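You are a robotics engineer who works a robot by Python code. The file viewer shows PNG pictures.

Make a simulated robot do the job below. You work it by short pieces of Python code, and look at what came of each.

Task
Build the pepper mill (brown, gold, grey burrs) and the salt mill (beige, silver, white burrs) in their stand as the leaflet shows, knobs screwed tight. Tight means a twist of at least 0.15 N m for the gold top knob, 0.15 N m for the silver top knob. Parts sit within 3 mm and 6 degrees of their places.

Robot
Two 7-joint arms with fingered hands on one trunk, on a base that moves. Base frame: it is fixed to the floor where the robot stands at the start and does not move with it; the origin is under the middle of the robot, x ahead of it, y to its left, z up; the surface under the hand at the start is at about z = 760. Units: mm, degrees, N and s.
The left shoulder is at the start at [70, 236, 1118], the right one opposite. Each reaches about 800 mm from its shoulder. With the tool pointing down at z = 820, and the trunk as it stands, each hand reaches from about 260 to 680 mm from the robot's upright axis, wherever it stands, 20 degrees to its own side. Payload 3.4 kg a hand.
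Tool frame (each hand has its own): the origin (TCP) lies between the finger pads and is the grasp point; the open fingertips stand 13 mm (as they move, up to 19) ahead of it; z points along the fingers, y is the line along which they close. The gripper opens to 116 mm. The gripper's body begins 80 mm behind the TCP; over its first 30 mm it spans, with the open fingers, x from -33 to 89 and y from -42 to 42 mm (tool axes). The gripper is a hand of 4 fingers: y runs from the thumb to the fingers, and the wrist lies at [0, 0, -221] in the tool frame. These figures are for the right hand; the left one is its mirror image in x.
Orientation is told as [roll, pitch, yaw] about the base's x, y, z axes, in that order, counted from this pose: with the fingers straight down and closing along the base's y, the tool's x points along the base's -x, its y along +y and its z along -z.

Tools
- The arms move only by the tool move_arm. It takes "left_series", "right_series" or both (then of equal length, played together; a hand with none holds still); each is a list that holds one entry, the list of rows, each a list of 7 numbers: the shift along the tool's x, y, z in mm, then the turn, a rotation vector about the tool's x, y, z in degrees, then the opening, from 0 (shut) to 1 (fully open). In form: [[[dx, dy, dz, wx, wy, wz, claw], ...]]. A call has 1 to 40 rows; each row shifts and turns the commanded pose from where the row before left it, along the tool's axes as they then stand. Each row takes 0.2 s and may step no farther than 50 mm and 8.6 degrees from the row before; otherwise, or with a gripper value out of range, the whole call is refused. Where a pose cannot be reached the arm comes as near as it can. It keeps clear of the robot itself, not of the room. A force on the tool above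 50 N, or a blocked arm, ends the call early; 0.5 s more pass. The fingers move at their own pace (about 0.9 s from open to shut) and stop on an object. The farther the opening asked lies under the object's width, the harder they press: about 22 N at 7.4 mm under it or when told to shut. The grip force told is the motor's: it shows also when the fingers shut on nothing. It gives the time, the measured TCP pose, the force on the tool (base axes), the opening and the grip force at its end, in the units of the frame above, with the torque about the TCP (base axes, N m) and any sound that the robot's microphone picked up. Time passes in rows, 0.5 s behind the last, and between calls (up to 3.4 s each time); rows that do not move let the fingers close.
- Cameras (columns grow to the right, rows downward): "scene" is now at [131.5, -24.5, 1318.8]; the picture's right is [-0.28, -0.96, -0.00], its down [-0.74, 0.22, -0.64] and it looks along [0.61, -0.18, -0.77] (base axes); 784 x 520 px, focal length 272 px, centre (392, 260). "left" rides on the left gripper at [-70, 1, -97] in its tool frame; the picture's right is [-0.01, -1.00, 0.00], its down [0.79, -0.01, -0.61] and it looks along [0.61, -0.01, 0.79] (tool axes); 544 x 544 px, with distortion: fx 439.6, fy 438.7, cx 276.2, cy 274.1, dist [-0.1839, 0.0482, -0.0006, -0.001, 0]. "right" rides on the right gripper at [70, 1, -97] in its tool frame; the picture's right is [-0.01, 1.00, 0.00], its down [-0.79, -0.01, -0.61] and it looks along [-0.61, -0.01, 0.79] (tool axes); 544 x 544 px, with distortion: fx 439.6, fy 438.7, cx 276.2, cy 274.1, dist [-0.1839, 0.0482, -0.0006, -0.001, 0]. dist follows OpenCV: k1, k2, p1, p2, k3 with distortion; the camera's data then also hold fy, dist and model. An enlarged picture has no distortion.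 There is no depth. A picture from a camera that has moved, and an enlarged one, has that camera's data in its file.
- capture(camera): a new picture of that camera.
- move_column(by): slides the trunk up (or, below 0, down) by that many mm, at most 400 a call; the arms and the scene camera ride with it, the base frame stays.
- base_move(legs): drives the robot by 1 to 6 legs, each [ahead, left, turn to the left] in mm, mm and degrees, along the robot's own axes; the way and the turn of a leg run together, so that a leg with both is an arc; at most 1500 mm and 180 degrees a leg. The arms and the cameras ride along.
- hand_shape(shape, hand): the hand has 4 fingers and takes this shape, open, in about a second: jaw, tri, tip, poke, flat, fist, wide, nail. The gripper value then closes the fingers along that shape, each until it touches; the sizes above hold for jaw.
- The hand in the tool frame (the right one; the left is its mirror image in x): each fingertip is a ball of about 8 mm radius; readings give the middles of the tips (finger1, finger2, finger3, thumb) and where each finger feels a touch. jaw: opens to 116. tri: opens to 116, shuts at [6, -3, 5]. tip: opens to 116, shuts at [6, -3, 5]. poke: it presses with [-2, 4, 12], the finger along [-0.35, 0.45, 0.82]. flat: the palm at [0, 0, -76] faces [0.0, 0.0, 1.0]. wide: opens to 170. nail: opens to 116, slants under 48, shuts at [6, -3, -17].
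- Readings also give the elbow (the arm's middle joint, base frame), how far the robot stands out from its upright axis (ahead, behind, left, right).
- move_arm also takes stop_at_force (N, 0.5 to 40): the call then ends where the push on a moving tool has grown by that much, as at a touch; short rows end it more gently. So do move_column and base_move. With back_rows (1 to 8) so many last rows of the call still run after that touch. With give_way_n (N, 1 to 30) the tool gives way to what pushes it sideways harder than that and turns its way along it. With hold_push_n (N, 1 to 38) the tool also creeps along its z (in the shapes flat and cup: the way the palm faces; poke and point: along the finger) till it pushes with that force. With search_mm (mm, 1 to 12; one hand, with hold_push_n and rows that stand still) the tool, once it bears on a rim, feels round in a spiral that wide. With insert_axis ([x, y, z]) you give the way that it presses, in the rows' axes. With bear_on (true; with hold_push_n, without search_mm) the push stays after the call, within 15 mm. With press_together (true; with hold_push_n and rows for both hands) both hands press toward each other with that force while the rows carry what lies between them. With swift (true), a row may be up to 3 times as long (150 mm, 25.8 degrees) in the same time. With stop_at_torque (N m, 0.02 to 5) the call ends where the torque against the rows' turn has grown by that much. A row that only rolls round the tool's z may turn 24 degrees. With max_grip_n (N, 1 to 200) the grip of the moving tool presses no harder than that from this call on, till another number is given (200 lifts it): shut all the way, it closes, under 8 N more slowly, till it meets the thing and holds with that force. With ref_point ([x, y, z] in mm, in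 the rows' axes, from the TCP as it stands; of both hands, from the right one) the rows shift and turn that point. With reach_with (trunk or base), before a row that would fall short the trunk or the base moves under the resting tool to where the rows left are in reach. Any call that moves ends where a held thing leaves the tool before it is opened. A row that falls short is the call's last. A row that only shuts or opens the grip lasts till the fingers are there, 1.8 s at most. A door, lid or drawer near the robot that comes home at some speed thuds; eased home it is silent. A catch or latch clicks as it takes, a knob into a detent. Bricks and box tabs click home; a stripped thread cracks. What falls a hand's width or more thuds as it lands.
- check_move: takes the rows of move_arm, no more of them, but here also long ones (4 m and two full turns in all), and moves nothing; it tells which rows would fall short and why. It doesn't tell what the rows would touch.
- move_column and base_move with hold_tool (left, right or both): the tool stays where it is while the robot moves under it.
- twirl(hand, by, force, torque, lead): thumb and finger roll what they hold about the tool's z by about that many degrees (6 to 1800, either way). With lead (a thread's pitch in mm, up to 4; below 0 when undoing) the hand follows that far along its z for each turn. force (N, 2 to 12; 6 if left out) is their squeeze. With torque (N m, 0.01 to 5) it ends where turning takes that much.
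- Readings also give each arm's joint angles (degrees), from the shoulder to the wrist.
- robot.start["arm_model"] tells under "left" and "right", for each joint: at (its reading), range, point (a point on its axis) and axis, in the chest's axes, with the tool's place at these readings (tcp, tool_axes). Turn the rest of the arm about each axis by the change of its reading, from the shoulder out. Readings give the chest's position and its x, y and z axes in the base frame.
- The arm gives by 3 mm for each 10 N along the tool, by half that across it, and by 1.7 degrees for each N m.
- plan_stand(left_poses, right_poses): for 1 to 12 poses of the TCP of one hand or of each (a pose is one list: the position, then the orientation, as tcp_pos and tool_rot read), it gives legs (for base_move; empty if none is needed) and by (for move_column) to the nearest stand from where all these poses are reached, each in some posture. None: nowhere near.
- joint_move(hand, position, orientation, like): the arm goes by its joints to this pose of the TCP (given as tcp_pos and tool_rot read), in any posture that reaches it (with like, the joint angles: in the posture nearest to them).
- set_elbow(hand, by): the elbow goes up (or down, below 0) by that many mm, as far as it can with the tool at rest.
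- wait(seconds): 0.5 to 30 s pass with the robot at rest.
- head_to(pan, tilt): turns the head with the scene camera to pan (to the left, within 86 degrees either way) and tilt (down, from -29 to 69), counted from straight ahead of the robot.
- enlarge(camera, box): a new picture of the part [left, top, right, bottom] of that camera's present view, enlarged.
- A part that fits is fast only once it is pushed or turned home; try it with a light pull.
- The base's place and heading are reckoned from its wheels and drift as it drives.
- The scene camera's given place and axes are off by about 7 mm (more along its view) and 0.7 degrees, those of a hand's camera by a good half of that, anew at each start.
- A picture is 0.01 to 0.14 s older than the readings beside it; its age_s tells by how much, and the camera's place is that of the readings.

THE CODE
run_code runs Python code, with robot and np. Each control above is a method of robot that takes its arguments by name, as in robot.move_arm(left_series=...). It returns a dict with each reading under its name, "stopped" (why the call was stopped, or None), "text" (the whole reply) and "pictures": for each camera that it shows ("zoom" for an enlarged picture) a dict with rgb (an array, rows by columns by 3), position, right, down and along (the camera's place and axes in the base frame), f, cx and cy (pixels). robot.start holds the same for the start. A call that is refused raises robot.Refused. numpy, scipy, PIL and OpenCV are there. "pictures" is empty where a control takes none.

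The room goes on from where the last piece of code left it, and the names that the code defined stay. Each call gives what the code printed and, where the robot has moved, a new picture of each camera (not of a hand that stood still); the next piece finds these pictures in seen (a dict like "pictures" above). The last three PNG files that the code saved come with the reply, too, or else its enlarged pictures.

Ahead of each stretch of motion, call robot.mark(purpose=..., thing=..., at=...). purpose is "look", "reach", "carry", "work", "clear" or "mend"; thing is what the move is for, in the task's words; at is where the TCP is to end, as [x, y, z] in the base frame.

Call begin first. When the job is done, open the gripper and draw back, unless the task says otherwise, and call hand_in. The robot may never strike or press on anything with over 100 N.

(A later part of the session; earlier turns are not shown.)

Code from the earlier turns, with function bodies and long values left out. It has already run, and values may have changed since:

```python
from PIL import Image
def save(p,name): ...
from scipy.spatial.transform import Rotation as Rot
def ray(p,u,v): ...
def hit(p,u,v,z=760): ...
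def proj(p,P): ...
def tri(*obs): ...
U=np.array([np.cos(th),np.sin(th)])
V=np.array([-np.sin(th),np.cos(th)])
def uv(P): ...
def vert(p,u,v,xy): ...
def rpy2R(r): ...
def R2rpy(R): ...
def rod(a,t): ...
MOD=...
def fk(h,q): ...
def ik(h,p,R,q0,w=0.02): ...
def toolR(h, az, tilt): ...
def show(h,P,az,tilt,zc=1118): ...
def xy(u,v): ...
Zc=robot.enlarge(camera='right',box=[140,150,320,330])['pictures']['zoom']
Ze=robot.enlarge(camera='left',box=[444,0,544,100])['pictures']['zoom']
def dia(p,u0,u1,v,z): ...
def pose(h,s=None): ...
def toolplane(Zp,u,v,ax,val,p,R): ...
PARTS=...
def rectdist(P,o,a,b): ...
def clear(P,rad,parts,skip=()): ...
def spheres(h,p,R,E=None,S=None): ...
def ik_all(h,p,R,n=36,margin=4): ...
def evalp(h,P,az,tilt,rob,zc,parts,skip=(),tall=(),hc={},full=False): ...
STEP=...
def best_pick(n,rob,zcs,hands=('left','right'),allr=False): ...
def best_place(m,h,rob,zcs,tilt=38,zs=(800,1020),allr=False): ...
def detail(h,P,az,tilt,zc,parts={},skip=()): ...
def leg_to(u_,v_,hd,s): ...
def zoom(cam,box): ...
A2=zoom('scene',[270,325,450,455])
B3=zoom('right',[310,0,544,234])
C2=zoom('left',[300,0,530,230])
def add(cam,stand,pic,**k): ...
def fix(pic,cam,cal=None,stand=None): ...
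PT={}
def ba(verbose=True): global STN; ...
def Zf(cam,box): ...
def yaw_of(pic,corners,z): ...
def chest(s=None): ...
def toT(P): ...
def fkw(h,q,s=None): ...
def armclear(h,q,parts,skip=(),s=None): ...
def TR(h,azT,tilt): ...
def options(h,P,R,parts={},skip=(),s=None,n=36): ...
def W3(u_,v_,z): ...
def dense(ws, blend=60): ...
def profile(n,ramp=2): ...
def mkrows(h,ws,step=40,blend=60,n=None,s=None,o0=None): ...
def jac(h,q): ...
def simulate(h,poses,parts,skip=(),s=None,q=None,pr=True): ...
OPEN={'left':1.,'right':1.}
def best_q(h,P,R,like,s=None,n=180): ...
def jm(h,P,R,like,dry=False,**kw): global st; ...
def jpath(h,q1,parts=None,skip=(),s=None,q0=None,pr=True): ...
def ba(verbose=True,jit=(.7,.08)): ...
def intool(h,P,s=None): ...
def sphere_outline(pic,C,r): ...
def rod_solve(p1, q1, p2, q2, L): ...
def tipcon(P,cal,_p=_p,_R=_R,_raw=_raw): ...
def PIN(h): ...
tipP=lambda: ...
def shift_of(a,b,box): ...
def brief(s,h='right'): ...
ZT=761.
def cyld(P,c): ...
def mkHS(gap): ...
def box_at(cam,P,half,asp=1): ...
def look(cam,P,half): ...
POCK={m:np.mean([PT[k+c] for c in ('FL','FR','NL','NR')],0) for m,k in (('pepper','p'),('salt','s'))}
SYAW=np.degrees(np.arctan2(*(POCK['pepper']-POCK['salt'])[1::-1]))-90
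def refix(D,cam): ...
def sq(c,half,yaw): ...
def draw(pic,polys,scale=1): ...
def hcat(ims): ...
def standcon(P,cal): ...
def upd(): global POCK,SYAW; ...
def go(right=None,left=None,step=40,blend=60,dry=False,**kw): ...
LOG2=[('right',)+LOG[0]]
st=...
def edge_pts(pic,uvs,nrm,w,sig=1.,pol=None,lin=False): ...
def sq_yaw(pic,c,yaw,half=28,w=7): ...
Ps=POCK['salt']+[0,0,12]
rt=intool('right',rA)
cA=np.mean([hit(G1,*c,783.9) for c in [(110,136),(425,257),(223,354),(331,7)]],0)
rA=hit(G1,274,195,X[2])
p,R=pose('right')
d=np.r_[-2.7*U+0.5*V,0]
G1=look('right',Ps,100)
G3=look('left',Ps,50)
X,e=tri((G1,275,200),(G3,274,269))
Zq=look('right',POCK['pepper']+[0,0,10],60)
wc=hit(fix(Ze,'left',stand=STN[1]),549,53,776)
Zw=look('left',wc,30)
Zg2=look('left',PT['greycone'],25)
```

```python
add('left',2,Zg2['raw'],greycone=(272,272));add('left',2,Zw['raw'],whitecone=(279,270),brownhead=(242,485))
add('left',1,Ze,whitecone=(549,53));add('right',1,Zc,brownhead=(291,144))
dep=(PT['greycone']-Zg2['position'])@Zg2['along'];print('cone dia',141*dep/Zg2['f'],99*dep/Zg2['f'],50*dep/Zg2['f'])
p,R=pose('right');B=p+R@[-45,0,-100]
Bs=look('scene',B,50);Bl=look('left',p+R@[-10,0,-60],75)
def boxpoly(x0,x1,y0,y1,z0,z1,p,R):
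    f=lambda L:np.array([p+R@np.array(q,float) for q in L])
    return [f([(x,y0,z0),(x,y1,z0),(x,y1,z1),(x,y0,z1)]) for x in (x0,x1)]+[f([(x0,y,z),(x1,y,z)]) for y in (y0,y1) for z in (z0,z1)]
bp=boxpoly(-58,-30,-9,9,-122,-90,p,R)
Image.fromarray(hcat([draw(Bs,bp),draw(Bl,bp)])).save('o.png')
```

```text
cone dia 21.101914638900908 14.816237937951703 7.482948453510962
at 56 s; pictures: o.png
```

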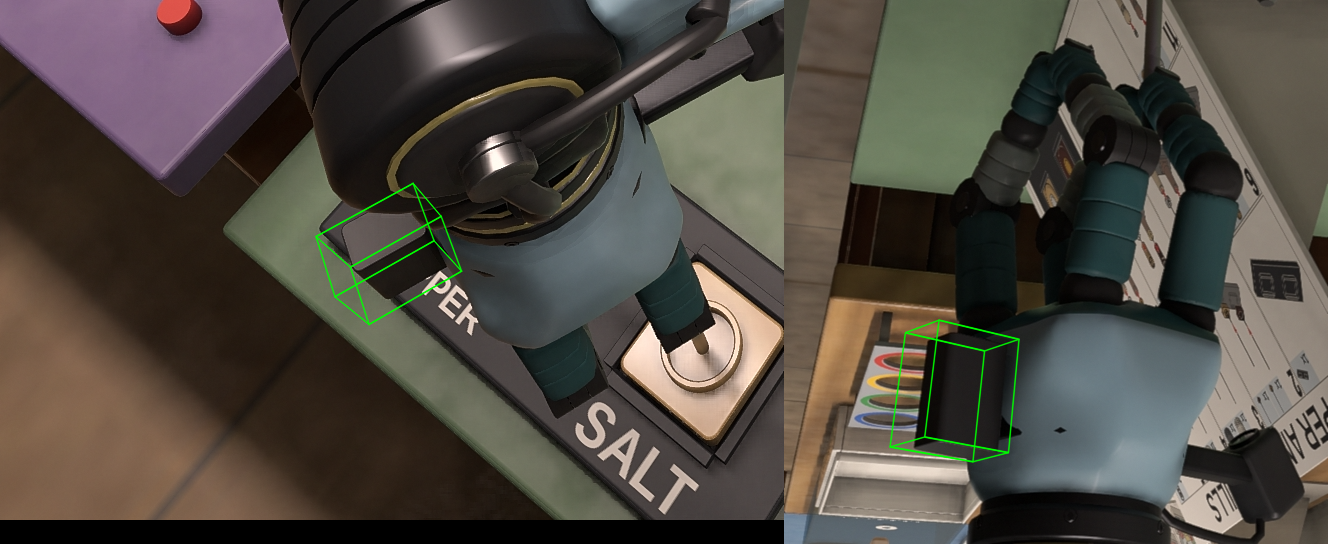

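```python
ba(['whitecone','brownhead','greycone'])
for n in ('whitecone','brownhead','greycone','greyring','whitering','beigeUp','goldmid','silvmid','brownLow','beigeLow','silvtop','goldtop','brownUp','beigehead','goldknob','silvknob'): PARTS[n]=tuple(uv(PT[n])[:2])+(PARTS[n][2],PT[n][2]-ZT)
PARTS['spring1']=tuple(uv(tri((fix(A2,'scene'),503,140),(fix(B3,'right'),273,206),(fix(C2,'left'),202,281))[0])[:2])+(6,25)
PARTS['spring2']=tuple(uv(hit(fix(Zc,'right',stand=STN[1]),91,160,773))[:2])+(6,25)
PARTS['saltshaft']=tuple(uv(POCK['salt'])[:2])+(4,233)
print({k:np.round(v).tolist() for k,v in PARTS.items()})
C,Rc=chest();rob=tuple(uv(C)[:2])+(np.degrees(np.arctan2(Rc[1,0],Rc[0,0]))+20.3,);print(rob)
SH=[PARTS['pepshaft'],PARTS['saltshaft']];MILL={'pepper':SH[0][:2],'salt':SH[1][:2]};HS=mkHS(40);HS[12]=[-40,0,-107,15]
hc0=evalp.__defaults__[2];hc0.clear()
def scan(n,zc,tilt=42,h='right',zp=None,azs=range(-180,180,10)):
    c=PARTS[n];parts={k:v for k,v in PARTS.items() if STEP.get(k,99)>=STEP[n]};o=[]
    for az in azs:
        b=evalp(h,(c[0],c[1],ZT+(zp or max(c[3]-8,9))),az,tilt,rob,zc,parts,(n,),SH)
        if b and b[0]>15:o.append((az,b[0]))
    return o
for zc in (1170,1220):
    print('---',zc)
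    for n in ('greycone','whitecone','greyring','whitering','spring1','spring2','beigeLow','brownLow','goldmid','silvmid'): print(n,scan(n,zc))
    for m in MILL:
        for az in (150,165,180,200):
            print(m,az,[(lambda s_: s_ and s_.split('|')[1])(detail('right',MILL[m]+(z,),az,42,zc)) for z in (808,1010)])
```

```text
jitter [('r', [-0.2, 0.5, 0.1], [-0.02, -0.01, -0.01]), ('s', [-0.0, 0.1, -0.0], [-0.01, 0.02, 0.03]), ('l', [-0.1, 0.0, 0.3], [0.01, -0.04, 0.02]), ('r', [-0.0, -0.2, 0.2], [-0.02, -0.01, 0.06]), ('r', [0.0, -0.7, -0.0], [0.05, 0.0, -0.0]), ('s', [-0.2, -0.1, 0.2], [0.02, -0.03, 0.01]), ('l', [0.1, -0.0, 0.0], [0.01, 0.01, 0.0]), ('l', [-0.0, 0.0, -0.2], [-0.01, -0.03, 0.02])]
  big right 2 pFR [-2.65 -1.81]
scene [ 4.07  1.61 -3.1  -0.1   0.23  0.41] [1.42 1.58 1.41 0.11 0.1  0.08]
right [-2.39 -3.57 -7.22 -0.24 -0.1   0.17] [0.25 0.68 1.37 0.07 0.09 0.08]
left [ 0.4  -0.21  0.43  0.25  0.09 -0.72] [1.37 1.55 1.41 0.11 0.12 0.13]
{0: array([ 0.34, -2.42, -0.27]), 1: array([ 0.32, -4.93, -0.49])} rms 0.6154856764894259
brownhead [ 542.73 -639.28  799.31] [ 381.44 -778.29  799.31] [1.06 1.19 2.23]
greycone [743.07 -74.31 776.28] [ 373.33 -178.9   776.28] [0.6  0.88 1.53]
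whitecone [ 553.68 -531.99  777.88] [ 354.48 -673.86  777.88] [0.91 1.72 2.31]
{'greycone': [373.0, -179.0, 10.0, 15.0], 'whitecone': [354.0, -674.0, 10.0, 17.0], 'greyring': [448.0, -92.0, 15.0, 17.0], 'whitering': [583.0, -496.0, 15.0, 17.0], 'spring1': [229.0, -252.0, 6.0, 25.0], 'spring2': [403.0, -888.0, 6.0, 25.0], 'beigeLow': [528.0, -116.0, 28.0, 73.0], 'brownLow': [370.0, -441.0, 28.0, 73.0], 'goldmid': [475.0, -356.0, 24.0, 19.0], 'silvmid': [503.0, -453.0, 24.0, 19.0], 'beigeUp': [297.0, -200.0, 25.0, 66.0], 'brownUp': [496.0, -703.0, 25.0, 66.0], 'silvtop': [340.0, -348.0, 22.0, 17.0], 'goldtop': [575.0, -774.0, 22.0, 17.0], 'beigehead': [479.0, -840.0, 28.0, 40.0], 'brownhead': [381.0, -778.0, 28.0, 38.0], 'goldknob': [213.0, -107.0, 13.0, 20.0], 'silvknob': [178.0, -385.0, 13.0, 20.0], 'pepshaft': [95.0, -116.0, 4.0, 233.0], 'saltshaft': [90.0, -246.0, 4.0, 233.0]}
(np.float64(-87.2292550991923), np.float64(-476.13626941752716), np.float64(49.11019004125239))
--- 1170
greycone [(140, 18), (160, 16), (170, 22)]
whitecone [(-160, 42), (-150, 60), (-140, 60), (-130, 60), (-120, 60), (-110, 60), (-100, 60), (-90, 43), (-80, 27), (140, 23)]
greyring [(0, 30), (10, 24), (20, 18), (30, 17), (40, 20), (50, 17)]
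whitering [(-60, 18), (-50, 20), (-40, 20), (-30, 22), (-20, 26), (-10, 27), (0, 37), (10, 33), (20, 26), (30, 22), (40, 20), (50, 20), (60, 18)]
spring1 [(-60, 19), (30, 23), (40, 24), (50, 18), (120, 18), (130, 18)]
spring2 [(-180, 19), (30, 16), (50, 16), (60, 23), (70, 19), (80, 18), (90, 21)]
beigeLow [(0, 53), (10, 60), (20, 60), (30, 60), (40, 60), (50, 60), (60, 60), (70, 60), (80, 60), (90, 60), (100, 60)]
brownLow [(-180, 60), (-170, 60), (-160, 60), (-150, 56), (-140, 60), (-130, 59), (-120, 50), (-110, 43), (-100, 37), (-90, 35), (-80, 37), (-70, 37), (-60, 36), (-50, 19), (80, 21), (90, 34), (100, 48), (110, 60), (120, 60), (130, 60), (140, 60), (150, 60), (160, 60), (170, 60)]
goldmid [(-110, 44), (-100, 50), (-90, 55), (-80, 60), (-70, 60), (-60, 60), (-50, 60), (-40, 56), (-30, 51), (-20, 37), (-10, 35), (0, 35), (10, 35), (20, 45), (30, 45), (40, 49), (50, 47), (60, 49), (70, 54), (80, 35), (90, 30), (100, 30), (110, 30), (120, 30), (130, 33), (140, 31)]
silvmid [(-120, 48), (-110, 51), (-100, 35), (-90, 30), (-80, 30), (-70, 30), (-60, 30), (-50, 33), (-40, 50), (-30, 50), (-20, 47), (-10, 46), (0, 47), (10, 43), (20, 41), (30, 57), (40, 60), (50, 60), (60, 60), (70, 60), (80, 60), (90, 60), (100, 60), (110, 60), (120, 48)]
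pepper 150 [' 59 [  83   18 -115   92  -64   28   42] Ez1127 c69 ', ' 60 [ 97  25 -94 104 -64  50  59] Ez1202 c109 ']
pepper 165 [' 60 [  91    9 -126   82  -29   36    5] Ez1159 c87 ', ' 60 [ 96  21 -93  93 -52  60  37] Ez1195 c107 ']
pepper 180 [' 60 [  88    3 -123   70  -28   52   -8] Ez1144 c77', ' 60 [ 94  14 -91  82 -48  73  21] Ez1187 c105 ']
pepper 200 [' 48 [  82   -7 -119   49  -33   74  -22] Ez1118 c61 ', ' 60 [ 100    3 -101   65  -35   86   -3] Ez1210 c119']
salt 150 [' 21 [ 102   26 -139  122  -92    6   73] Ez1200 c31 ', ' 27 [ 142   33 -134  135  -19   23   30] Ez1348 c140 ']
salt 165 [' 30 [ 101   24 -137  115  -36   18    8] Ez1197 c51 ', ' 52 [ 123   38 -118  127  -35   41   31] Ez1285 c133 ']
salt 180 [' 45 [  88   28 -121  107  -53   41    9] Ez1145 c55 ', ' 60 [ 118   33 -115  118  -30   53   15] Ez1275 c131 ']
salt 200 [' 59 [  84   20 -116   96  -51   58   -7] Ez1132 c69 ', ' 60 [ 112   26 -110  107  -29   69    1] Ez1260 c129 ']
--- 1220
greycone [(140, 18)]
whitecone [(-160, 42), (-150, 60), (-140, 60), (-130, 60), (-120, 60), (-110, 56), (-100, 42), (-90, 27), (140, 23)]
greyring [(10, 24), (20, 18), (30, 17), (40, 20), (50, 17)]
whitering [(-60, 18), (-50, 20), (-40, 20), (-30, 22), (-20, 26), (-10, 27), (0, 37), (10, 33), (20, 26), (30, 22), (40, 20), (50, 20), (60, 18)]
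spring1 [(-60, 19), (30, 37), (40, 37), (50, 24), (120, 16), (130, 18)]
spring2 [(-180, 19)]
beigeLow [(0, 60), (10, 60), (20, 60), (30, 60), (40, 60), (50, 60), (60, 60), (70, 60), (80, 60), (90, 60), (100, 60)]
brownLow [(-180, 60), (-170, 60), (-160, 60), (-150, 60), (-140, 60), (-130, 60), (-120, 60), (-110, 55), (-100, 49), (-90, 44), (-80, 43), (-70, 43), (-60, 40), (-50, 21), (80, 33), (90, 56), (100, 60), (110, 60), (120, 60), (130, 60), (140, 60), (150, 60), (160, 60), (170, 60)]
goldmid [(-90, 60), (-80, 60), (-70, 60), (-60, 60), (-50, 60), (-40, 60), (-30, 51), (-20, 37), (-10, 35), (0, 35), (10, 35), (20, 45), (30, 55), (40, 49), (50, 47), (60, 49), (70, 54), (80, 35), (90, 30), (100, 30), (110, 30), (120, 30), (130, 33), (140, 31)]
silvmid [(-120, 48), (-110, 55), (-100, 35), (-90, 30), (-80, 30), (-70, 30), (-60, 30), (-50, 33), (-40, 50), (-30, 50), (-20, 47), (-10, 49), (0, 55), (10, 46), (20, 46), (30, 49), (40, 55), (50, 60), (60, 60), (70, 60), (80, 60), (90, 60), (100, 60), (110, 60), (120, 48)]
pepper 150 [' 60 [  76   15 -116   85  -64   26   35] Ez1144 c75 ', ' 60 [ 91  25 -97 103 -69  46  58] Ez1223 c147 ']
pepper 165 [' 60 [  75   11 -113   74  -50   41   11] Ez1138 c78 ', ' 60 [ 90  21 -95  93 -57  57  35] Ez1218 c143 ']
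pepper 180 [' 60 [  80    0 -124   61  -30   52  -12] Ez1157 c96 ', ' 60 [ 88  14 -93  82 -52  70  18] Ez1211 c139 ']
pepper 200 [None, ' 60 [ 86   3 -90  65 -52  88   0] Ez1201 c131 ']
salt 150 [' 22 [  92   24 -140  115 -104    4   80] Ez1208 c34 ', ' 28 [ 132   31 -136  135  -30   16   34] Ez1370 c165 ']
salt 165 [' 30 [  92   22 -137  108  -37   17    4] Ez1206 c55 ', ' 52 [ 115   37 -121  127  -43   36   31] Ez1307 c164 ']
salt 180 [' 49 [  80   26 -121  100  -56   39    5] Ez1159 c59 ', ' 60 [ 111   33 -117  118  -36   49   15] Ez1297 c172 ']
salt 200 [' 60 [  77   18 -117   89  -54   57  -11] Ez1148 c72 ', ' 60 [ 92  28 -98 107 -48  73   9] Ez1227 c148 ']
at 56 s; pictures: none, as the robot has not moved
```

```python
POL=[25.,0.]
def simulate(h,poses,parts,skip=(),s=None,q=None,pr=True,pol=None,cl=True):
    s=s or st;C,Rc=chest(s);q=np.array(s[h+'_joint angles'],float) if q is None else q.copy();log=[];M,k=pol or POL;rg=MOD[h]['rng']
    for P,R in poses:
        for it in range(7):
            p,Rq,J=jac(h,q);e=np.r_[Rc.T@(P-C)-p,Rot.from_matrix(Rc.T@R@Rq.T).as_rotvec()*200]
            if it>0 and np.linalg.norm(e)<.3: break
            dq=J.T@np.linalg.solve(J@J.T+.02*np.eye(6),e)
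            if it==0:
                n=np.linalg.svd(J)[2][-1];g=np.maximum(0,M-(q-rg[:,0]))-np.maximum(0,M-(rg[:,1]-q));dq+=n*(n@g)*k
            q=np.clip(q+dq*min(1,8/np.abs(dq).max()),rg[:,0],rg[:,1])
        c=armclear(h,q,parts,skip,s) if cl else (0,'',0);log.append((q.copy(),c,np.linalg.norm(e),fkw(h,q,s)[2][3]))
    if pr:
        k=int(np.argmin([l[1][0] for l in log]));print(h,len(log),'rows; min clear',round(log[k][1][0]),log[k][1][1],'row',k,'leaflet',round(min(l[1][2] for l in log)),'maxerr',round(max(l[2] for l in log),1),'end q',q.round(),'elbow',uv(log[-1][3]).round(),'min mg',round(min(min((l[0]-rg[:,0]).min(),(rg[:,1]-l[0]).min()) for l in log)))
    return log
for pol in [(25,0),(15,.3),(20,.3),(25,.1),(25,.3),(30,.1),(30,.3),(40,.05)]:
    print(pol,[round(float(np.abs(simulate(h,ps,{},s=s0,pr=False,pol=pol,cl=False)[-1][0]-s1[h+'_joint angles']).max()),1) for h,s0,ps,s1 in LOG2])
```

```text
(25, 0) [13.2, 2.0, 0.6, 0.7, 0.9]
(15, 0.3) [7.9, 2.0, 0.6, 0.7, 0.9]
(20, 0.3) [4.7, 2.0, 0.6, 1.8, 0.9]
(25, 0.1) [8.1, 2.0, 0.6, 2.6, 0.9]
(25, 0.3) [1.2, 2.9, 0.6, 5.1, 0.8]
(30, 0.1) [6.5, 3.0, 0.6, 4.3, 1.3]
(30, 0.3) [2.4, 7.4, 0.6, 8.9, 3.1]
(40, 0.05) [7.8, 3.8, 0.6, 4.7, 1.7]
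at 56 s; pictures: none, as the robot has not moved
```

```python
POL=[20,.3];TILT=42
def fake(s,h,P,R,q,dz=0):
    f=dict(s);f['chest position']=list(np.array(s['chest position'])+[0,0,dz]);f[h+'_tcp_pos']=list(np.array(P)+[0,0,dz]);f[h+'_tool_rot']=list(R2rpy(R));f[h+'_joint angles']=list(q);return f
def chain(h,s,ws,parts=None,skip=(),step=40,blend=60,dz=0):
    ps=mkrows(h,ws,step,blend,s=s)[1];log=simulate(h,ps,PARTS if parts is None else parts,skip,s=s);return fake(s,h,ws[-1][0],ws[-1][1],log[-1][0],dz)
def at(P,R,h='right',pin=None): return np.array(P,float)-R@(PIN(h) if pin is None else np.array(pin,float))
def PIN(h): return np.array([19.6,-.4,4.3]) if h=='right' else np.array([-19.,0,4.3])
p,R=pose('right');DZ=-120
Rg=TR('right',143,TILT);g=np.r_[PT['greycone'][:2],ZT+9]
ws=[(p+[0,0,70],R,.25),(at(g+[0,0,45-DZ+90],Rg),Rg,.31),(at(g+[0,0,45-DZ],Rg),Rg,.31)]
Rl=TR('left',-52,40);wl=[(W3(-60,25,985-DZ),Rl,1.)]
f=chain('right',st,ws,skip=('saltshaft',),blend=40,dz=DZ);chain('left',st,wl)
f=chain('right',f,[(at(g,Rg),Rg,.3)],skip=('greycone',))
Rp=TR('right',170,TILT);top=np.r_[POCK['pepper'][:2],993+9+8]
f=chain('right',f,[(at(g+[0,0,130],Rg),Rg,0),(at(top+np.r_[U*70,25],Rp),Rp,0),(at(top,Rp),Rp,0)],skip=('greycone',))
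f=chain('right',f,[(at(top-[0,0,202],Rp),Rp,0)],skip=('pepshaft',))
```

```text
right 15 rows; min clear 67 pepshaft row 0 leaflet 143 maxerr 0.2 end q [ 53.  40. -66.  68. -73.  68.   8.] elbow [ 375. -538. 1187.] min mg 20
left 7 rows; min clear 213 pepshaft row 6 leaflet 522 maxerr 0.2 end q [ 83.  83. -88. 100. -52.  82.   1.] elbow [-387.  -49. 1306.] min mg 17
right 2 rows; min clear 8 beigeUp row 0 leaflet 23 maxerr 0.0 end q [ 50.  35. -66.  59. -73.  66.   1.] elbow [ 362. -523. 1051.] min mg 48
right 15 rows; min clear 7 beigeUp row 0 leaflet 26 maxerr 0.2 end q [ 73.  16. -70.  90. -74.  78.  39.] elbow [ 344. -415. 1123.] min mg 31
right 8 rows; min clear -4 leaflet row 7 leaflet -4 maxerr 0.1 end q [ 55.  13. -80.  75. -83.  65.  18.] elbow [ 309. -430. 1043.] min mg 36
at 56 s; pictures: none, as the robot has not moved
```

```python
def high_q(h,P,R,s=None,dzE=-20,j7=None,q_near=None):
    # posture with the elbow about dzE from the shoulder's height, good margins
    C,Rc=chest(s);Q,E,mg=ik_all(h,Rc.T@(P-C),Rc.T@R,n=180);k=(Q[:,5]>0)&(Q[:,2]<-20)&(Q[:,1]>-12)
    Q,E,mg=Q[k],E[k],mg[k];c=np.abs(E[:,2]-dzE)+6*np.maximum(0,20-mg)
    if q_near is not None: c=c+.1*np.linalg.norm(Q-q_near,axis=1)
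    return Q[np.argmin(c)]
f0=chain('right',st,[(p+[0,0,60],R,.31)],skip=('saltshaft',))
Ppre=at(g+[0,0,45-DZ],Rg);q1=high_q('right',Ppre,Rg,dzE=-25)
jpath('right',q1,q0=np.array(f0['right_joint angles']))
f=fake(st,'right',Ppre,Rg,q1,DZ)
f=chain('right',f,[(at(g,Rg),Rg,.3)],skip=('greycone',))
f=chain('right',f,[(at(g+[0,0,130],Rg),Rg,0),(at(top+np.r_[U*70,25],Rp),Rp,0),(at(top,Rp),Rp,0)],skip=('greycone',))
f=chain('right',f,[(at(top-[0,0,202],Rp),Rp,0)],skip=('pepshaft',))
```

```text
right 2 rows; min clear 77 pepshaft row 0 leaflet 155 maxerr 0.0 end q [  72.   12.  -88.  116. -107.   97.   90.] elbow [ 326. -400. 1230.] min mg 18
q1 [  87.   37. -125.   68.  -23.   50.  -11.] min clear 4 saltshaft 6 path [([70, -237, 1035], 0), ([93, -257, 995], 17), ([121, -257, 973], 30), ([166, -233, 960], 38), ([245, -197, 952], 41), ([364, -171, 953], 42)]
right 2 rows; min clear 8 beigeUp row 0 leaflet 81 maxerr 0.0 end q [  79.   33. -123.   59.  -21.   50.  -16.] elbow [ 386. -486. 1134.] min mg 23
right 15 rows; min clear 7 beigeUp row 0 leaflet 86 maxerr 0.2 end q [ 112.   14. -117.   90.  -23.   51.   13.] elbow [ 333. -411. 1285.] min mg 20
right 8 rows; min clear 51 goldknob row 7 leaflet 91 maxerr 0.1 end q [  86.    6. -125.   75.  -29.   41.   -1.] elbow [ 318. -377. 1160.] min mg 22
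at 56 s; pictures: none, as the robot has not moved
```

```python
robot.mark(purpose='clear',thing='beige base with shaft',at=list(map(float,p+[0,0,60])))
st=robot.move_arm(right_series=[[[0,0,0,0,0,0,.08],[0,0,0,0,0,0,.18]]]);OPEN['right']=.18;brief(st)
robot.mark(purpose='reach',thing='grey cone burr',at=list(map(float,at(g+[0,0,45],Rg))))
go(right=ws,left=wl,blend=40)
def elbow_to(zE,h='right'):
    global st
    by=float(zE-st[h+'_elbow'][2]);st=robot.set_elbow(hand=h,by=by);print('elbow',by,st[h+'_elbow'],st[h+'_joint angles'],st[h+'_tcp_pos'],st['stopped'])
elbow_to(st['chest position'][2]-35)
print(armclear('right',np.array(st['right_joint angles']),PARTS,s=fake(st,'right',*pose('right'),st['right_joint angles'],DZ)))
```

```text
56.7 [440.3, -23.1, 974.2] [0.1, 0.2, 132.7] gap 21.3 grip 0.1 touch None F [0.0, -0.6, -0.3] [-0.18, -0.04, -0.69] T [0.02, 0.03, 0.03] stopped None []
right tcp [735.4 -62.3 951.6] err [-1.02  2.39  0.29] [ 0.53 -0.27  0.03] gap 34.7 grip 0.1 F [0.4, -0.2, -0.7] 
   q [52.1, 39.8, -64.5, 69.0, -73.8, 67.5, 8.2] elbow [619.7, -413.1, 1184.7] tips [[19.0, 25.4, 4.9], [-19.0, 26.5, 5.2], [-18.4, -26.1, 5.4], [19.2, -26.4, 4.6]]
left tcp [ 407.3  267.3 1105.8] err [-0.1   0.04  0.8 ] [-0.03 -0.25  0.19] gap 115.9 grip 0.1 F [0.0, -0.3, 0.6] 
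   q [80.6, 84.1, -86.4, 100.1, -51.8, 82.4, 0.1] elbow [72.0, 305.9, 1306.6] tips [[-19.2, 65.9, 5.2], [19.2, 66.0, 4.9], [18.5, -66.5, 4.7], [-18.9, -65.5, 5.2]]
stopped None ["left joints allow a turn about the tool's z of: [170.0, -170.0]", "right joints allow a turn about the tool's z of: [170.0, -180.0]"] chest [208.5, -194.2, 1315.4]
elbow 95.70000000000005 [653.9, -394.5, 1272.1] [83.0, 39.0, -118.2, 68.6, -30.4, 50.1, -7.7] [735.4, -62.0, 951.2] None
(np.float64(11.844012192153091), 'beigeUp', np.float64(95.6299706811619))
at 62 s; pictures: scene, right, left
```

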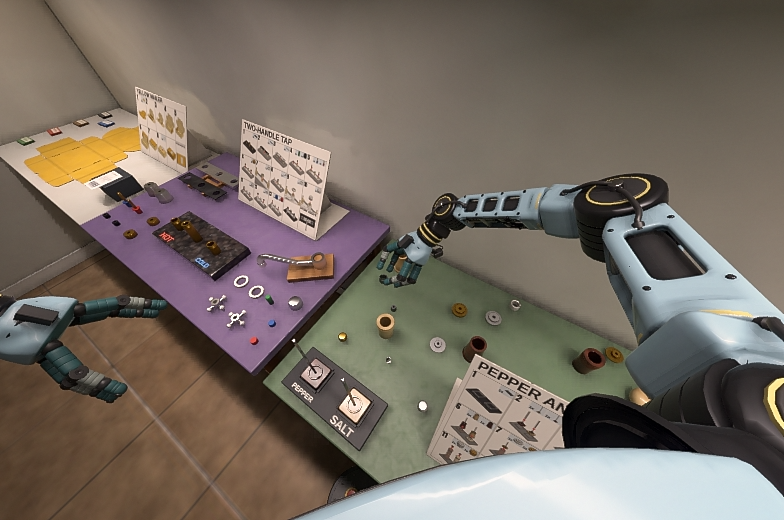

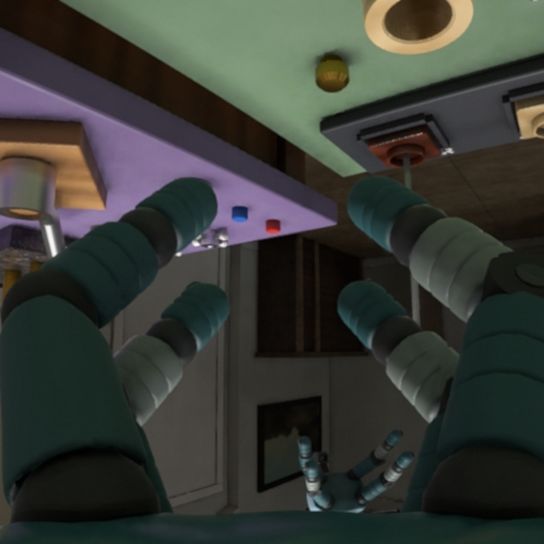

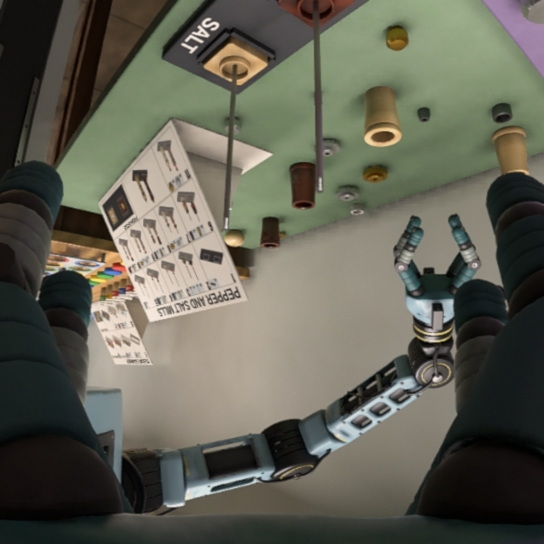

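```python
TP={'pepper':np.r_[POCK['pepper'][:2],993.],'salt':np.r_[POCK['salt'][:2],993.]}
Ta=look('scene',(TP['pepper']+TP['salt'])/2,44);Tb=look('left',(TP['pepper']+TP['salt'])/2,60)
print([proj(t,TP[m]) for t in (Ta,Tb) for m in TP])
robot.mark(purpose='reach',thing='grey cone burr',at=list(map(float,at(g+[0,0,45],Rg))))
st=robot.move_column(by=float(DZ));brief(st);print(st['chest position'],st['right_elbow'],st['right_joint angles'])
K1=look('right',PT['greycone']-[0,0,7],60);print(proj(K1,PT['greycone']))
```

```text
[array([254.13, 152.88]), array([545.44, 380.41]), array([504.69, 180.2 ]), array([ 87.57, 352.65])]
64.8 [736.2, -64.2, 831.1] [-0.4, -42.3, 123.1] gap 34.7 grip 0.0 touch None F [0.0, -0.1, 0.3] None T [0.01, -0.01, 0.03] stopped None []
[206.4, -193.5, 1196.3] [652.3, -393.0, 1161.4] [84.2, 38.5, -120.4, 68.6, -28.2, 49.8, -8.7]
[273.12 372.85]
at 65 s; pictures: scene, right, left, 177_zoom.png, 179_zoom.png, 182_zoom.png
```

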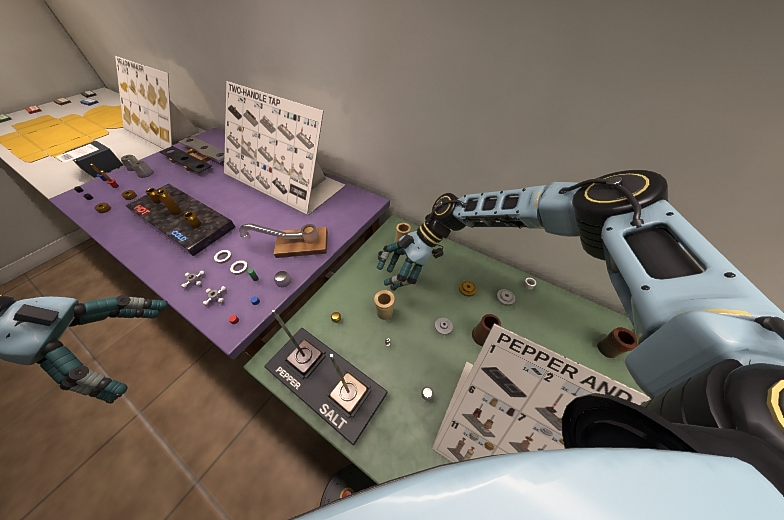

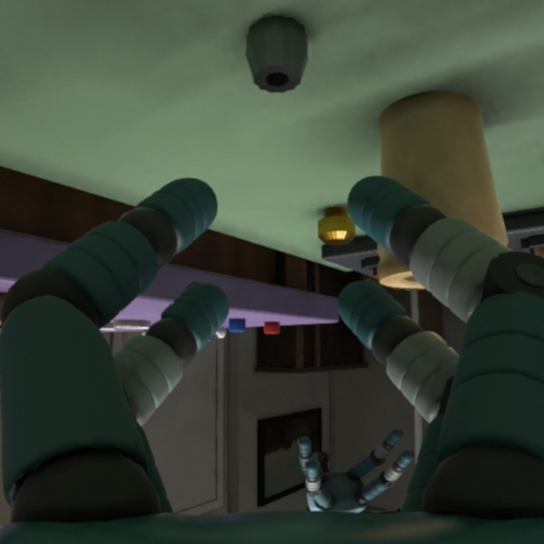

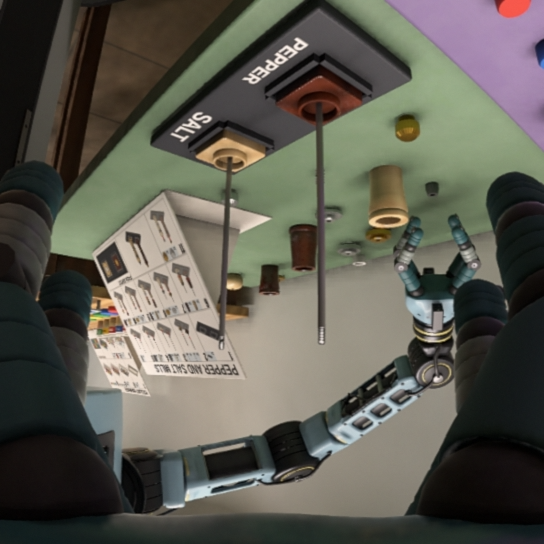

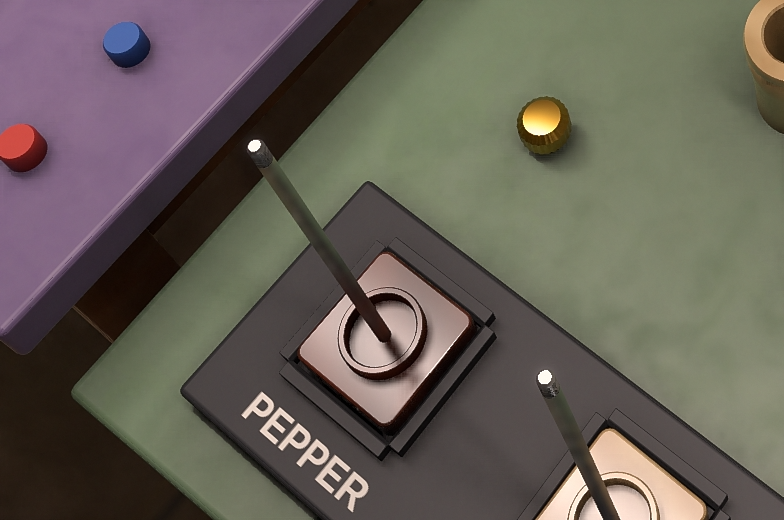

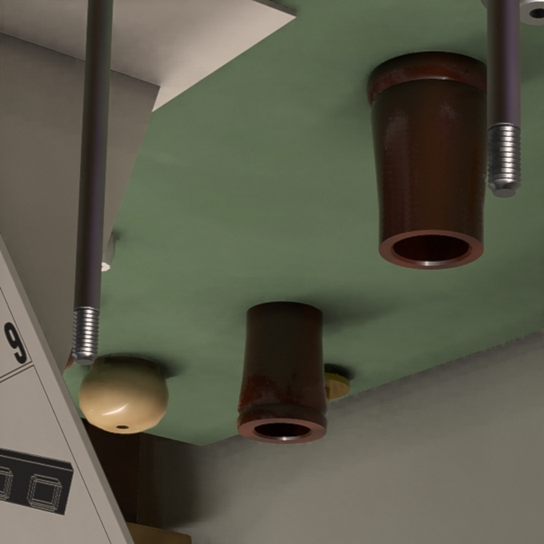

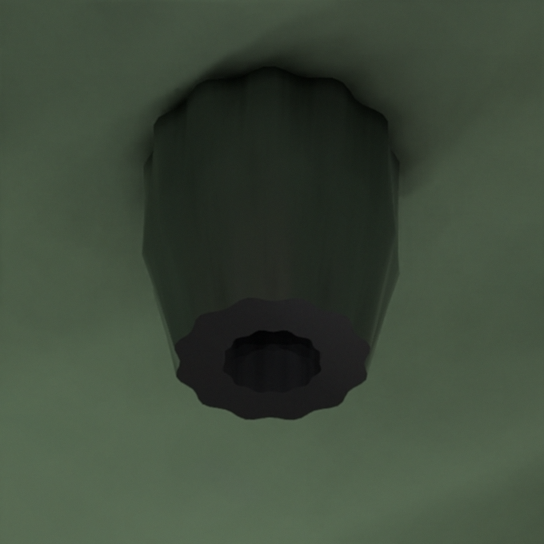

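```python
add('right',2,K1['raw'],greycone=(272,361));add('scene',2,Ta['raw'],peptip=(254,146),salttip=(544,377),pFR=(485,329),pNR=(389,450),sFL=(609,420));add('left',2,Tb['raw'],peptip=(504,193),salttip=(84,361),brownLow=(431,249),brownUp=(283,430),beigehead=(122,427))
PT['peptip']=TP['pepper'];PT['salttip']=TP['salt']
ba(['greycone','peptip','salttip','pFR']);upd();K1=refix(K1,'right')
c=hit(K1,272,361,PT['greycone'][2]);print(c);dep=(c-K1['position'])@K1['along'];print('top dia',193*dep/K1['f'],'hole',98*dep/K1['f'])
print('bottom',vert(K1,272,167,c),'shoulder',vert(K1,272,262,c),'r',256*((c-[0,0,8]-K1['position'])@K1['along'])/K1['f']/2)
def circ(c,r,n=60,R=None):
    t=np.linspace(0,2*np.pi,n,endpoint=False);P=np.c_[r*np.cos(t),r*np.sin(t),0*t];return np.array(c)+(P if R is None else P@R.T)
Image.fromarray(draw(K1,[circ(c,7),circ(c,3.5),circ(c-[0,0,15],9.7),circ(c-[0,0,8],9.7)])).save('o.png')
```

```text
jitter [('r', [-0.1, -0.2, 0.2], [-0.02, -0.02, 0.06]), ('r', [0.1, -0.8, -0.1], [0.05, 0.0, 0.0]), ('s', [-0.1, -0.1, 0.1], [0.01, -0.02, 0.0]), ('l', [0.0, -0.1, -0.0], [0.02, 0.0, 0.0]), ('l', [0.0, 0.1, -0.1], [-0.02, -0.01, 0.02]), ('r', [-0.1, 0.2, 0.1], [-0.01, -0.0, -0.0]), ('s', [-0.2, 0.1, 0.1], [0.04, -0.01, 0.03]), ('l', [0.5, -0.1, -0.0], [0.05, -0.0, -0.01])]
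  big right 1 brownLow [0.18 3.27]
  big right 2 pFR [-2.6 -1.8]
scene [ 3.83  3.1  -2.82 -0.01  0.22  0.39] [1.37 1.42 1.17 0.1  0.1  0.08]
right [-2.4  -3.73 -6.86 -0.24 -0.1   0.16] [0.24 0.65 0.99 0.07 0.09 0.08]
left [ 2.07  0.22  0.59  0.32 -0.04 -0.85] [1.14 1.33 1.27 0.1  0.09 0.11]
{0: array([ 0.52, -2.65, -0.27]), 1: array([ 0.15, -4.9 , -0.52])} rms 0.6212552643564869
greycone [743.19 -74.12 775.57] [ 373.37 -178.68  775.57] [0.52 0.72 0.88]
pFR [519.35  41.8  783.22] [ 123.22 -147.62  783.22] [0.53 0.59 1.18]
peptip [504.52  81.26 994.99] [  95.61 -115.76  994.99] [0.74 0.81 1.06]
salttip [454.02 -38.34 994.77] [  89.75 -245.45  994.77] [0.63 0.81 1.09]
{'pepper': array([503.19,  80.86, 783.23]), 'salt': array([453.74, -39.2 , 783.33])} -22.388972914218925 59.851731180279174
[743.31 -74.53 775.57]
top dia 13.843100106680513 hole 7.029138914273005
bottom [743.27 -74.56 759.83] shoulder [743.29 -74.54 767.62] r 9.285166941611033
at 65 s; pictures: o.png
```

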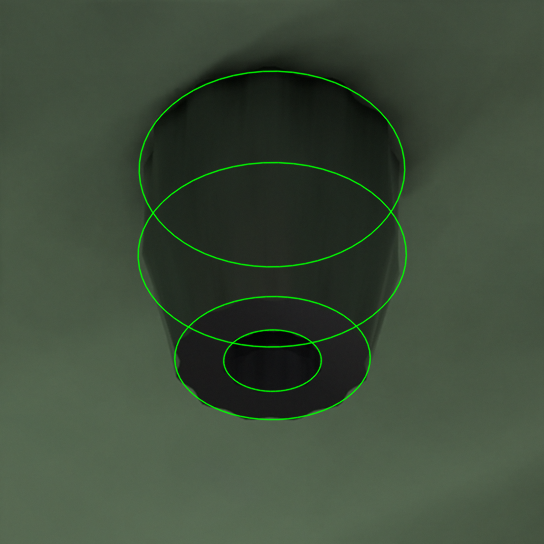

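```python
ZT=760.;g=np.r_[c[:2],769.2]
robot.mark(purpose='reach',thing='grey cone burr',at=list(map(float,at(g,Rg))))
go(right=[(at(g,Rg),Rg,.27)],step=14)
def pinchW(h='right'): p,R=pose(h);return p+R@PIN(h)
K1=look('right',pinchW(),70);K2=look('left',pinchW(),45);print(pinchW(),pinchW()-g,proj(K1,c),proj(K1,pinchW()+[0,0,6.5]))
```

```text
right tcp [735.8 -64.1 785.6] err [-0.86  0.81  0.09] [-0.04 -0.12  0.23] gap 31.8 grip 0.2 F [1.0, -0.3, 0.8] 
   q [76.7, 34.1, -118.3, 59.5, -27.1, 50.5, -13.6] elbow [647.8, -373.6, 1128.8] tips [[18.9, 23.2, 4.7], [-19.2, 24.1, 5.2], [-19.1, -23.4, 3.5], [18.6, -24.2, 4.6]]
stopped None ["right joints allow a turn about the tool's z of: [200.0, -170.0]"] chest [206.4, -193.4, 1196.3]
[742.52 -73.71 769.31] [-0.79  0.83  0.11] [268.65 358.92] [271.74 366.87]
at 66 s; pictures: scene, right, 186_zoom.png, 188_zoom.png
```

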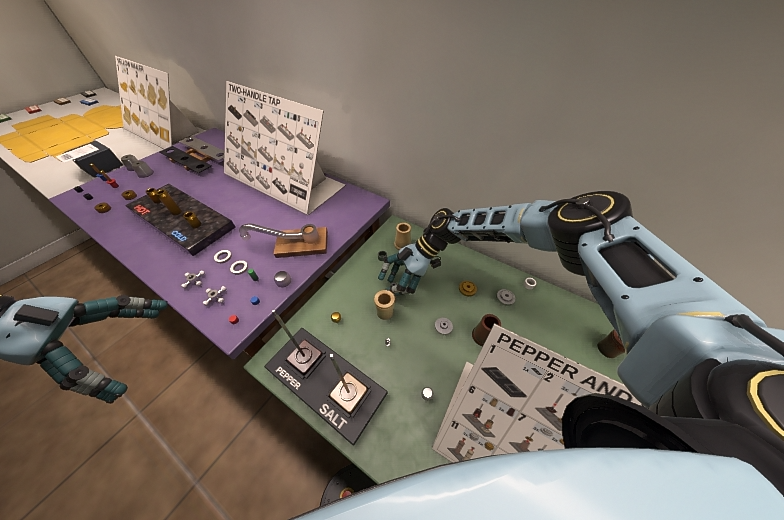

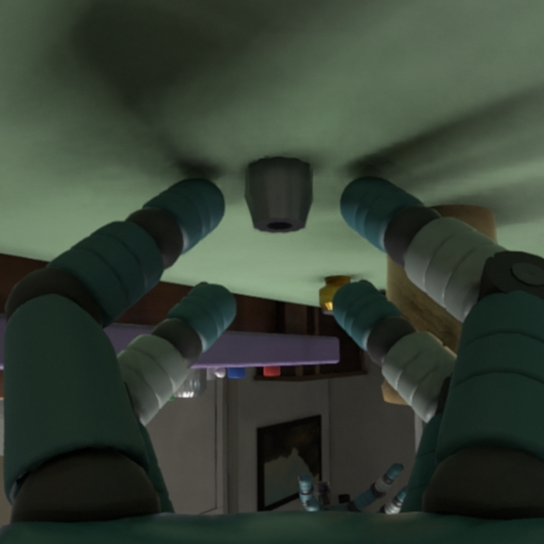

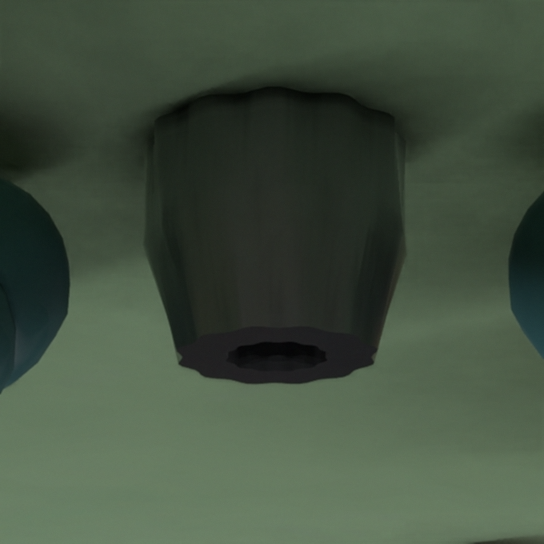

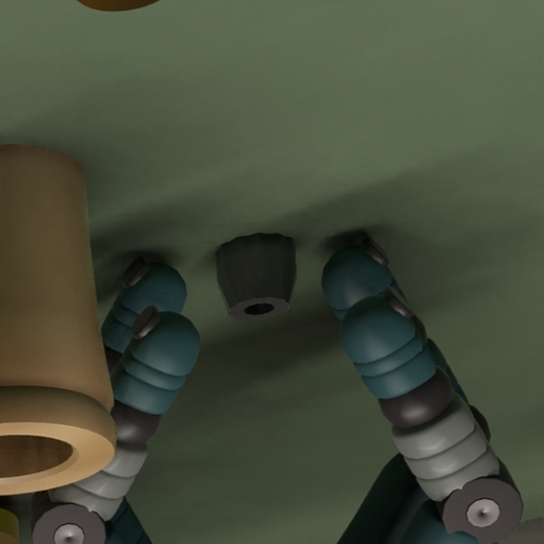

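```python
def close(n=5,h='right',pre=None,**kw):
    global st
    rows=([[0,0,0,0,0,0,float(pre)]] if pre is not None else [])+[[0,0,0,0,0,0,0.]]*2
    st=robot.move_arm(**{h+'_series':[rows]},max_grip_n=n,**kw);OPEN[h]=0.;brief(st,h);print(st[h+'_fingertips'])
close(5)
K1=look('right',pinchW(),70)
if st['right_finger_gap']>12:
    robot.mark(purpose='carry',thing='grey cone burr',at=list(map(float,at(g+[0,0,20],Rg))))
    p,R=pose('right');go(right=[(p+[0,0,16],R,0)],step=8);brief(st)
    K2=look('right',pinchW(),70)
```

```text
67.5 [735.8, -64.3, 786.0] [-0.1, -41.8, 122.8] gap 11.6 grip 0.0 touch [[21.0, 14.9, 10.6], None, None, [20.7, -10.3, 8.6]] F [0.3, -0.3, 2.7] [-0.03, -0.33, 2.19] T [-0.01, 0.0, 0.01] stopped None []
[[18.2, 16.2, 4.9], [-19.5, 11.7, 5.5], [-19.1, -14.0, 4.3], [17.8, -15.1, 4.9]]
at 67 s; pictures: scene, right, 192_zoom.png
```

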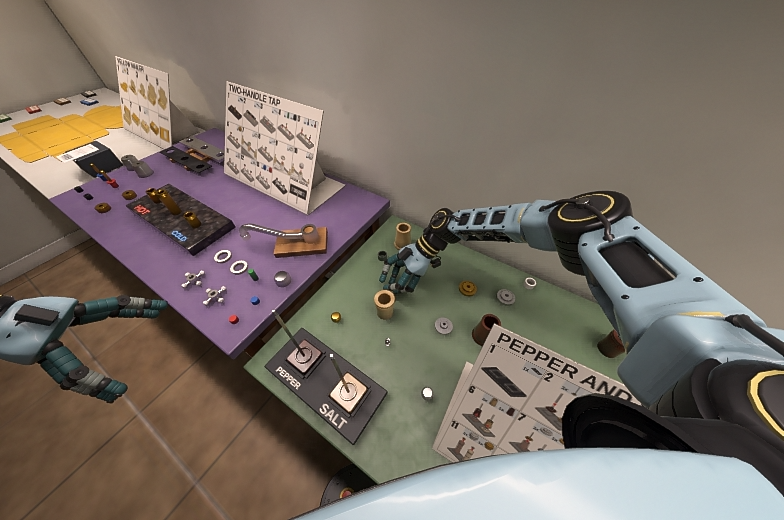

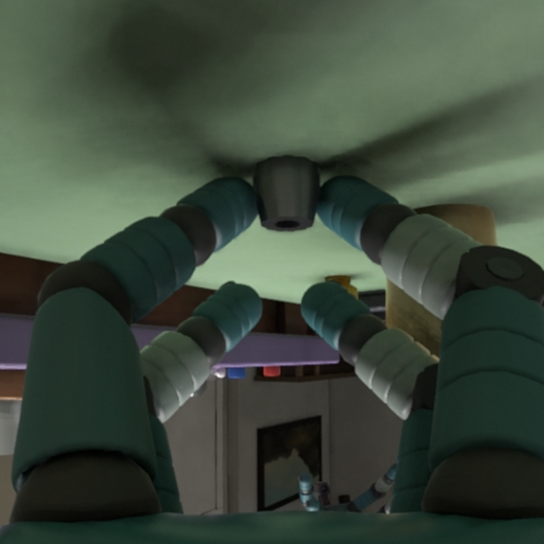

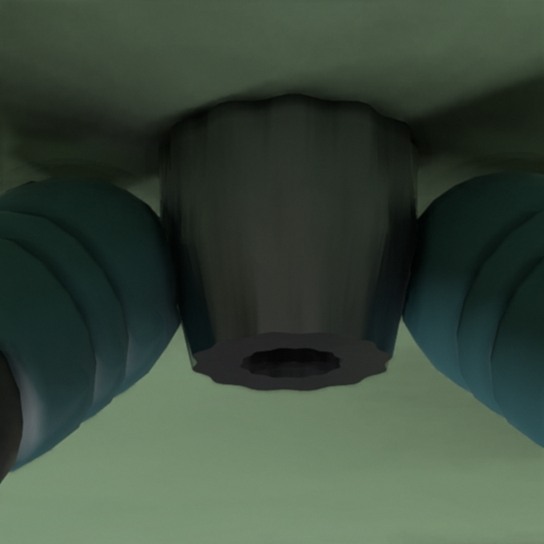

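```python
p,R=pose('right');d=R.T@[0,0,.9]
st=robot.move_arm(right_series=[[[*map(float,d),0,0,0,0.],[0,0,0,0,0,0,0.],[0,0,0,0,0,0,0.]]],max_grip_n=5);brief(st);print(st['right_fingertips'])
K1=look('right',pinchW(),70)
```

```text
68.7 [736.6, -64.1, 786.9] [-0.1, -41.8, 123.0] gap 8.6 grip 3.3 touch [[19.7, 10.6, 7.2], None, None, [19.8, -8.3, 6.0]] F [-0.8, -0.2, 0.8] [-0.04, -0.37, 0.83] T [-0.02, -0.03, -0.02] stopped None []
[[19.3, 16.1, 4.8], [-18.8, 4.3, 4.1], [-19.0, -8.0, 3.4], [17.4, -14.3, 5.4]]
at 69 s; pictures: scene, 196_zoom.png
```

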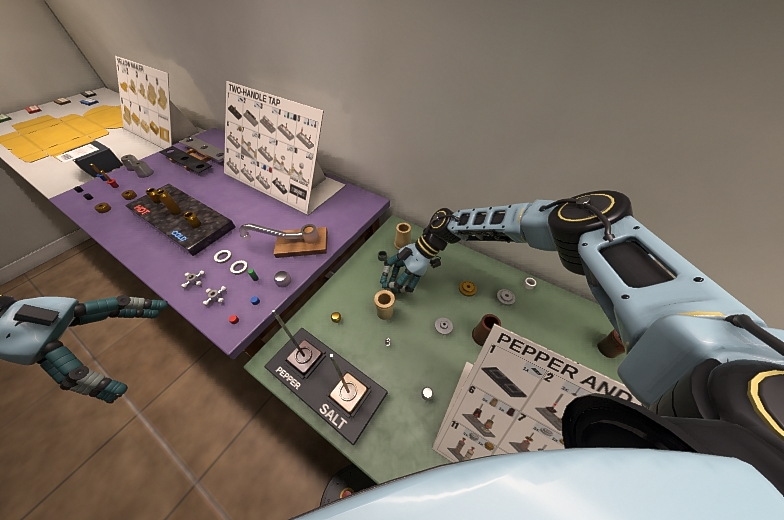

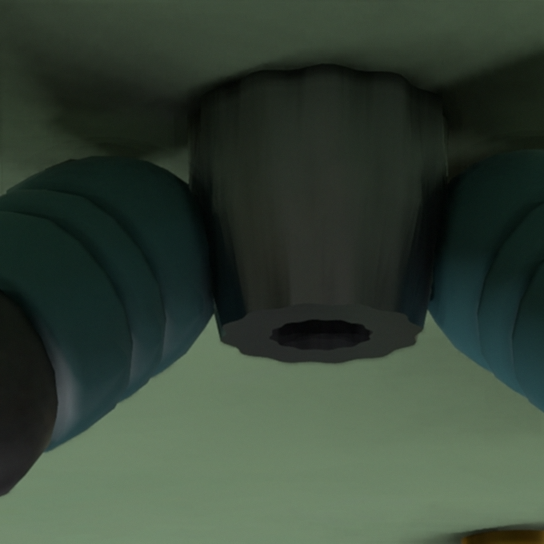

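```python
robot.mark(purpose='carry',thing='grey cone burr',at=list(map(float,at(g+[0,0,17],Rg))))
p,R=pose('right');go(right=[(p+[0,0,15],R,0)],step=7);brief(st)
HB=[214,130,354,270]
K2=Zf('right',HB)
```

```text
right tcp [737.  -65.1 800.3] err [ 0.4 -1.  -1.6] [0. 0. 0.] gap 8.6 grip 2.9 F [-0.4, 0.0, 0.1] 
   q [79.1, 35.6, -118.8, 62.7, -28.0, 50.2, -11.6] elbow [646.9, -379.0, 1136.9] tips [[19.3, 16.1, 4.8], [-18.8, 4.3, 4.1], [-19.0, -8.0, 3.4], [17.4, -14.3, 5.4]]
stopped None ["right joints allow a turn about the tool's z of: [200.0, -170.0]"] chest [206.5, -193.3, 1196.3]
69.9 [737.0, -65.1, 800.3] [-0.1, -41.8, 123.0] gap 8.6 grip 2.9 touch [[19.2, 9.8, 7.7], None, None, [20.0, -7.8, 6.4]] F [-0.4, 0.0, 0.1] None T [0.0, -0.01, -0.01] stopped None []
at 70 s; pictures: scene, right, 199_zoom.png
```

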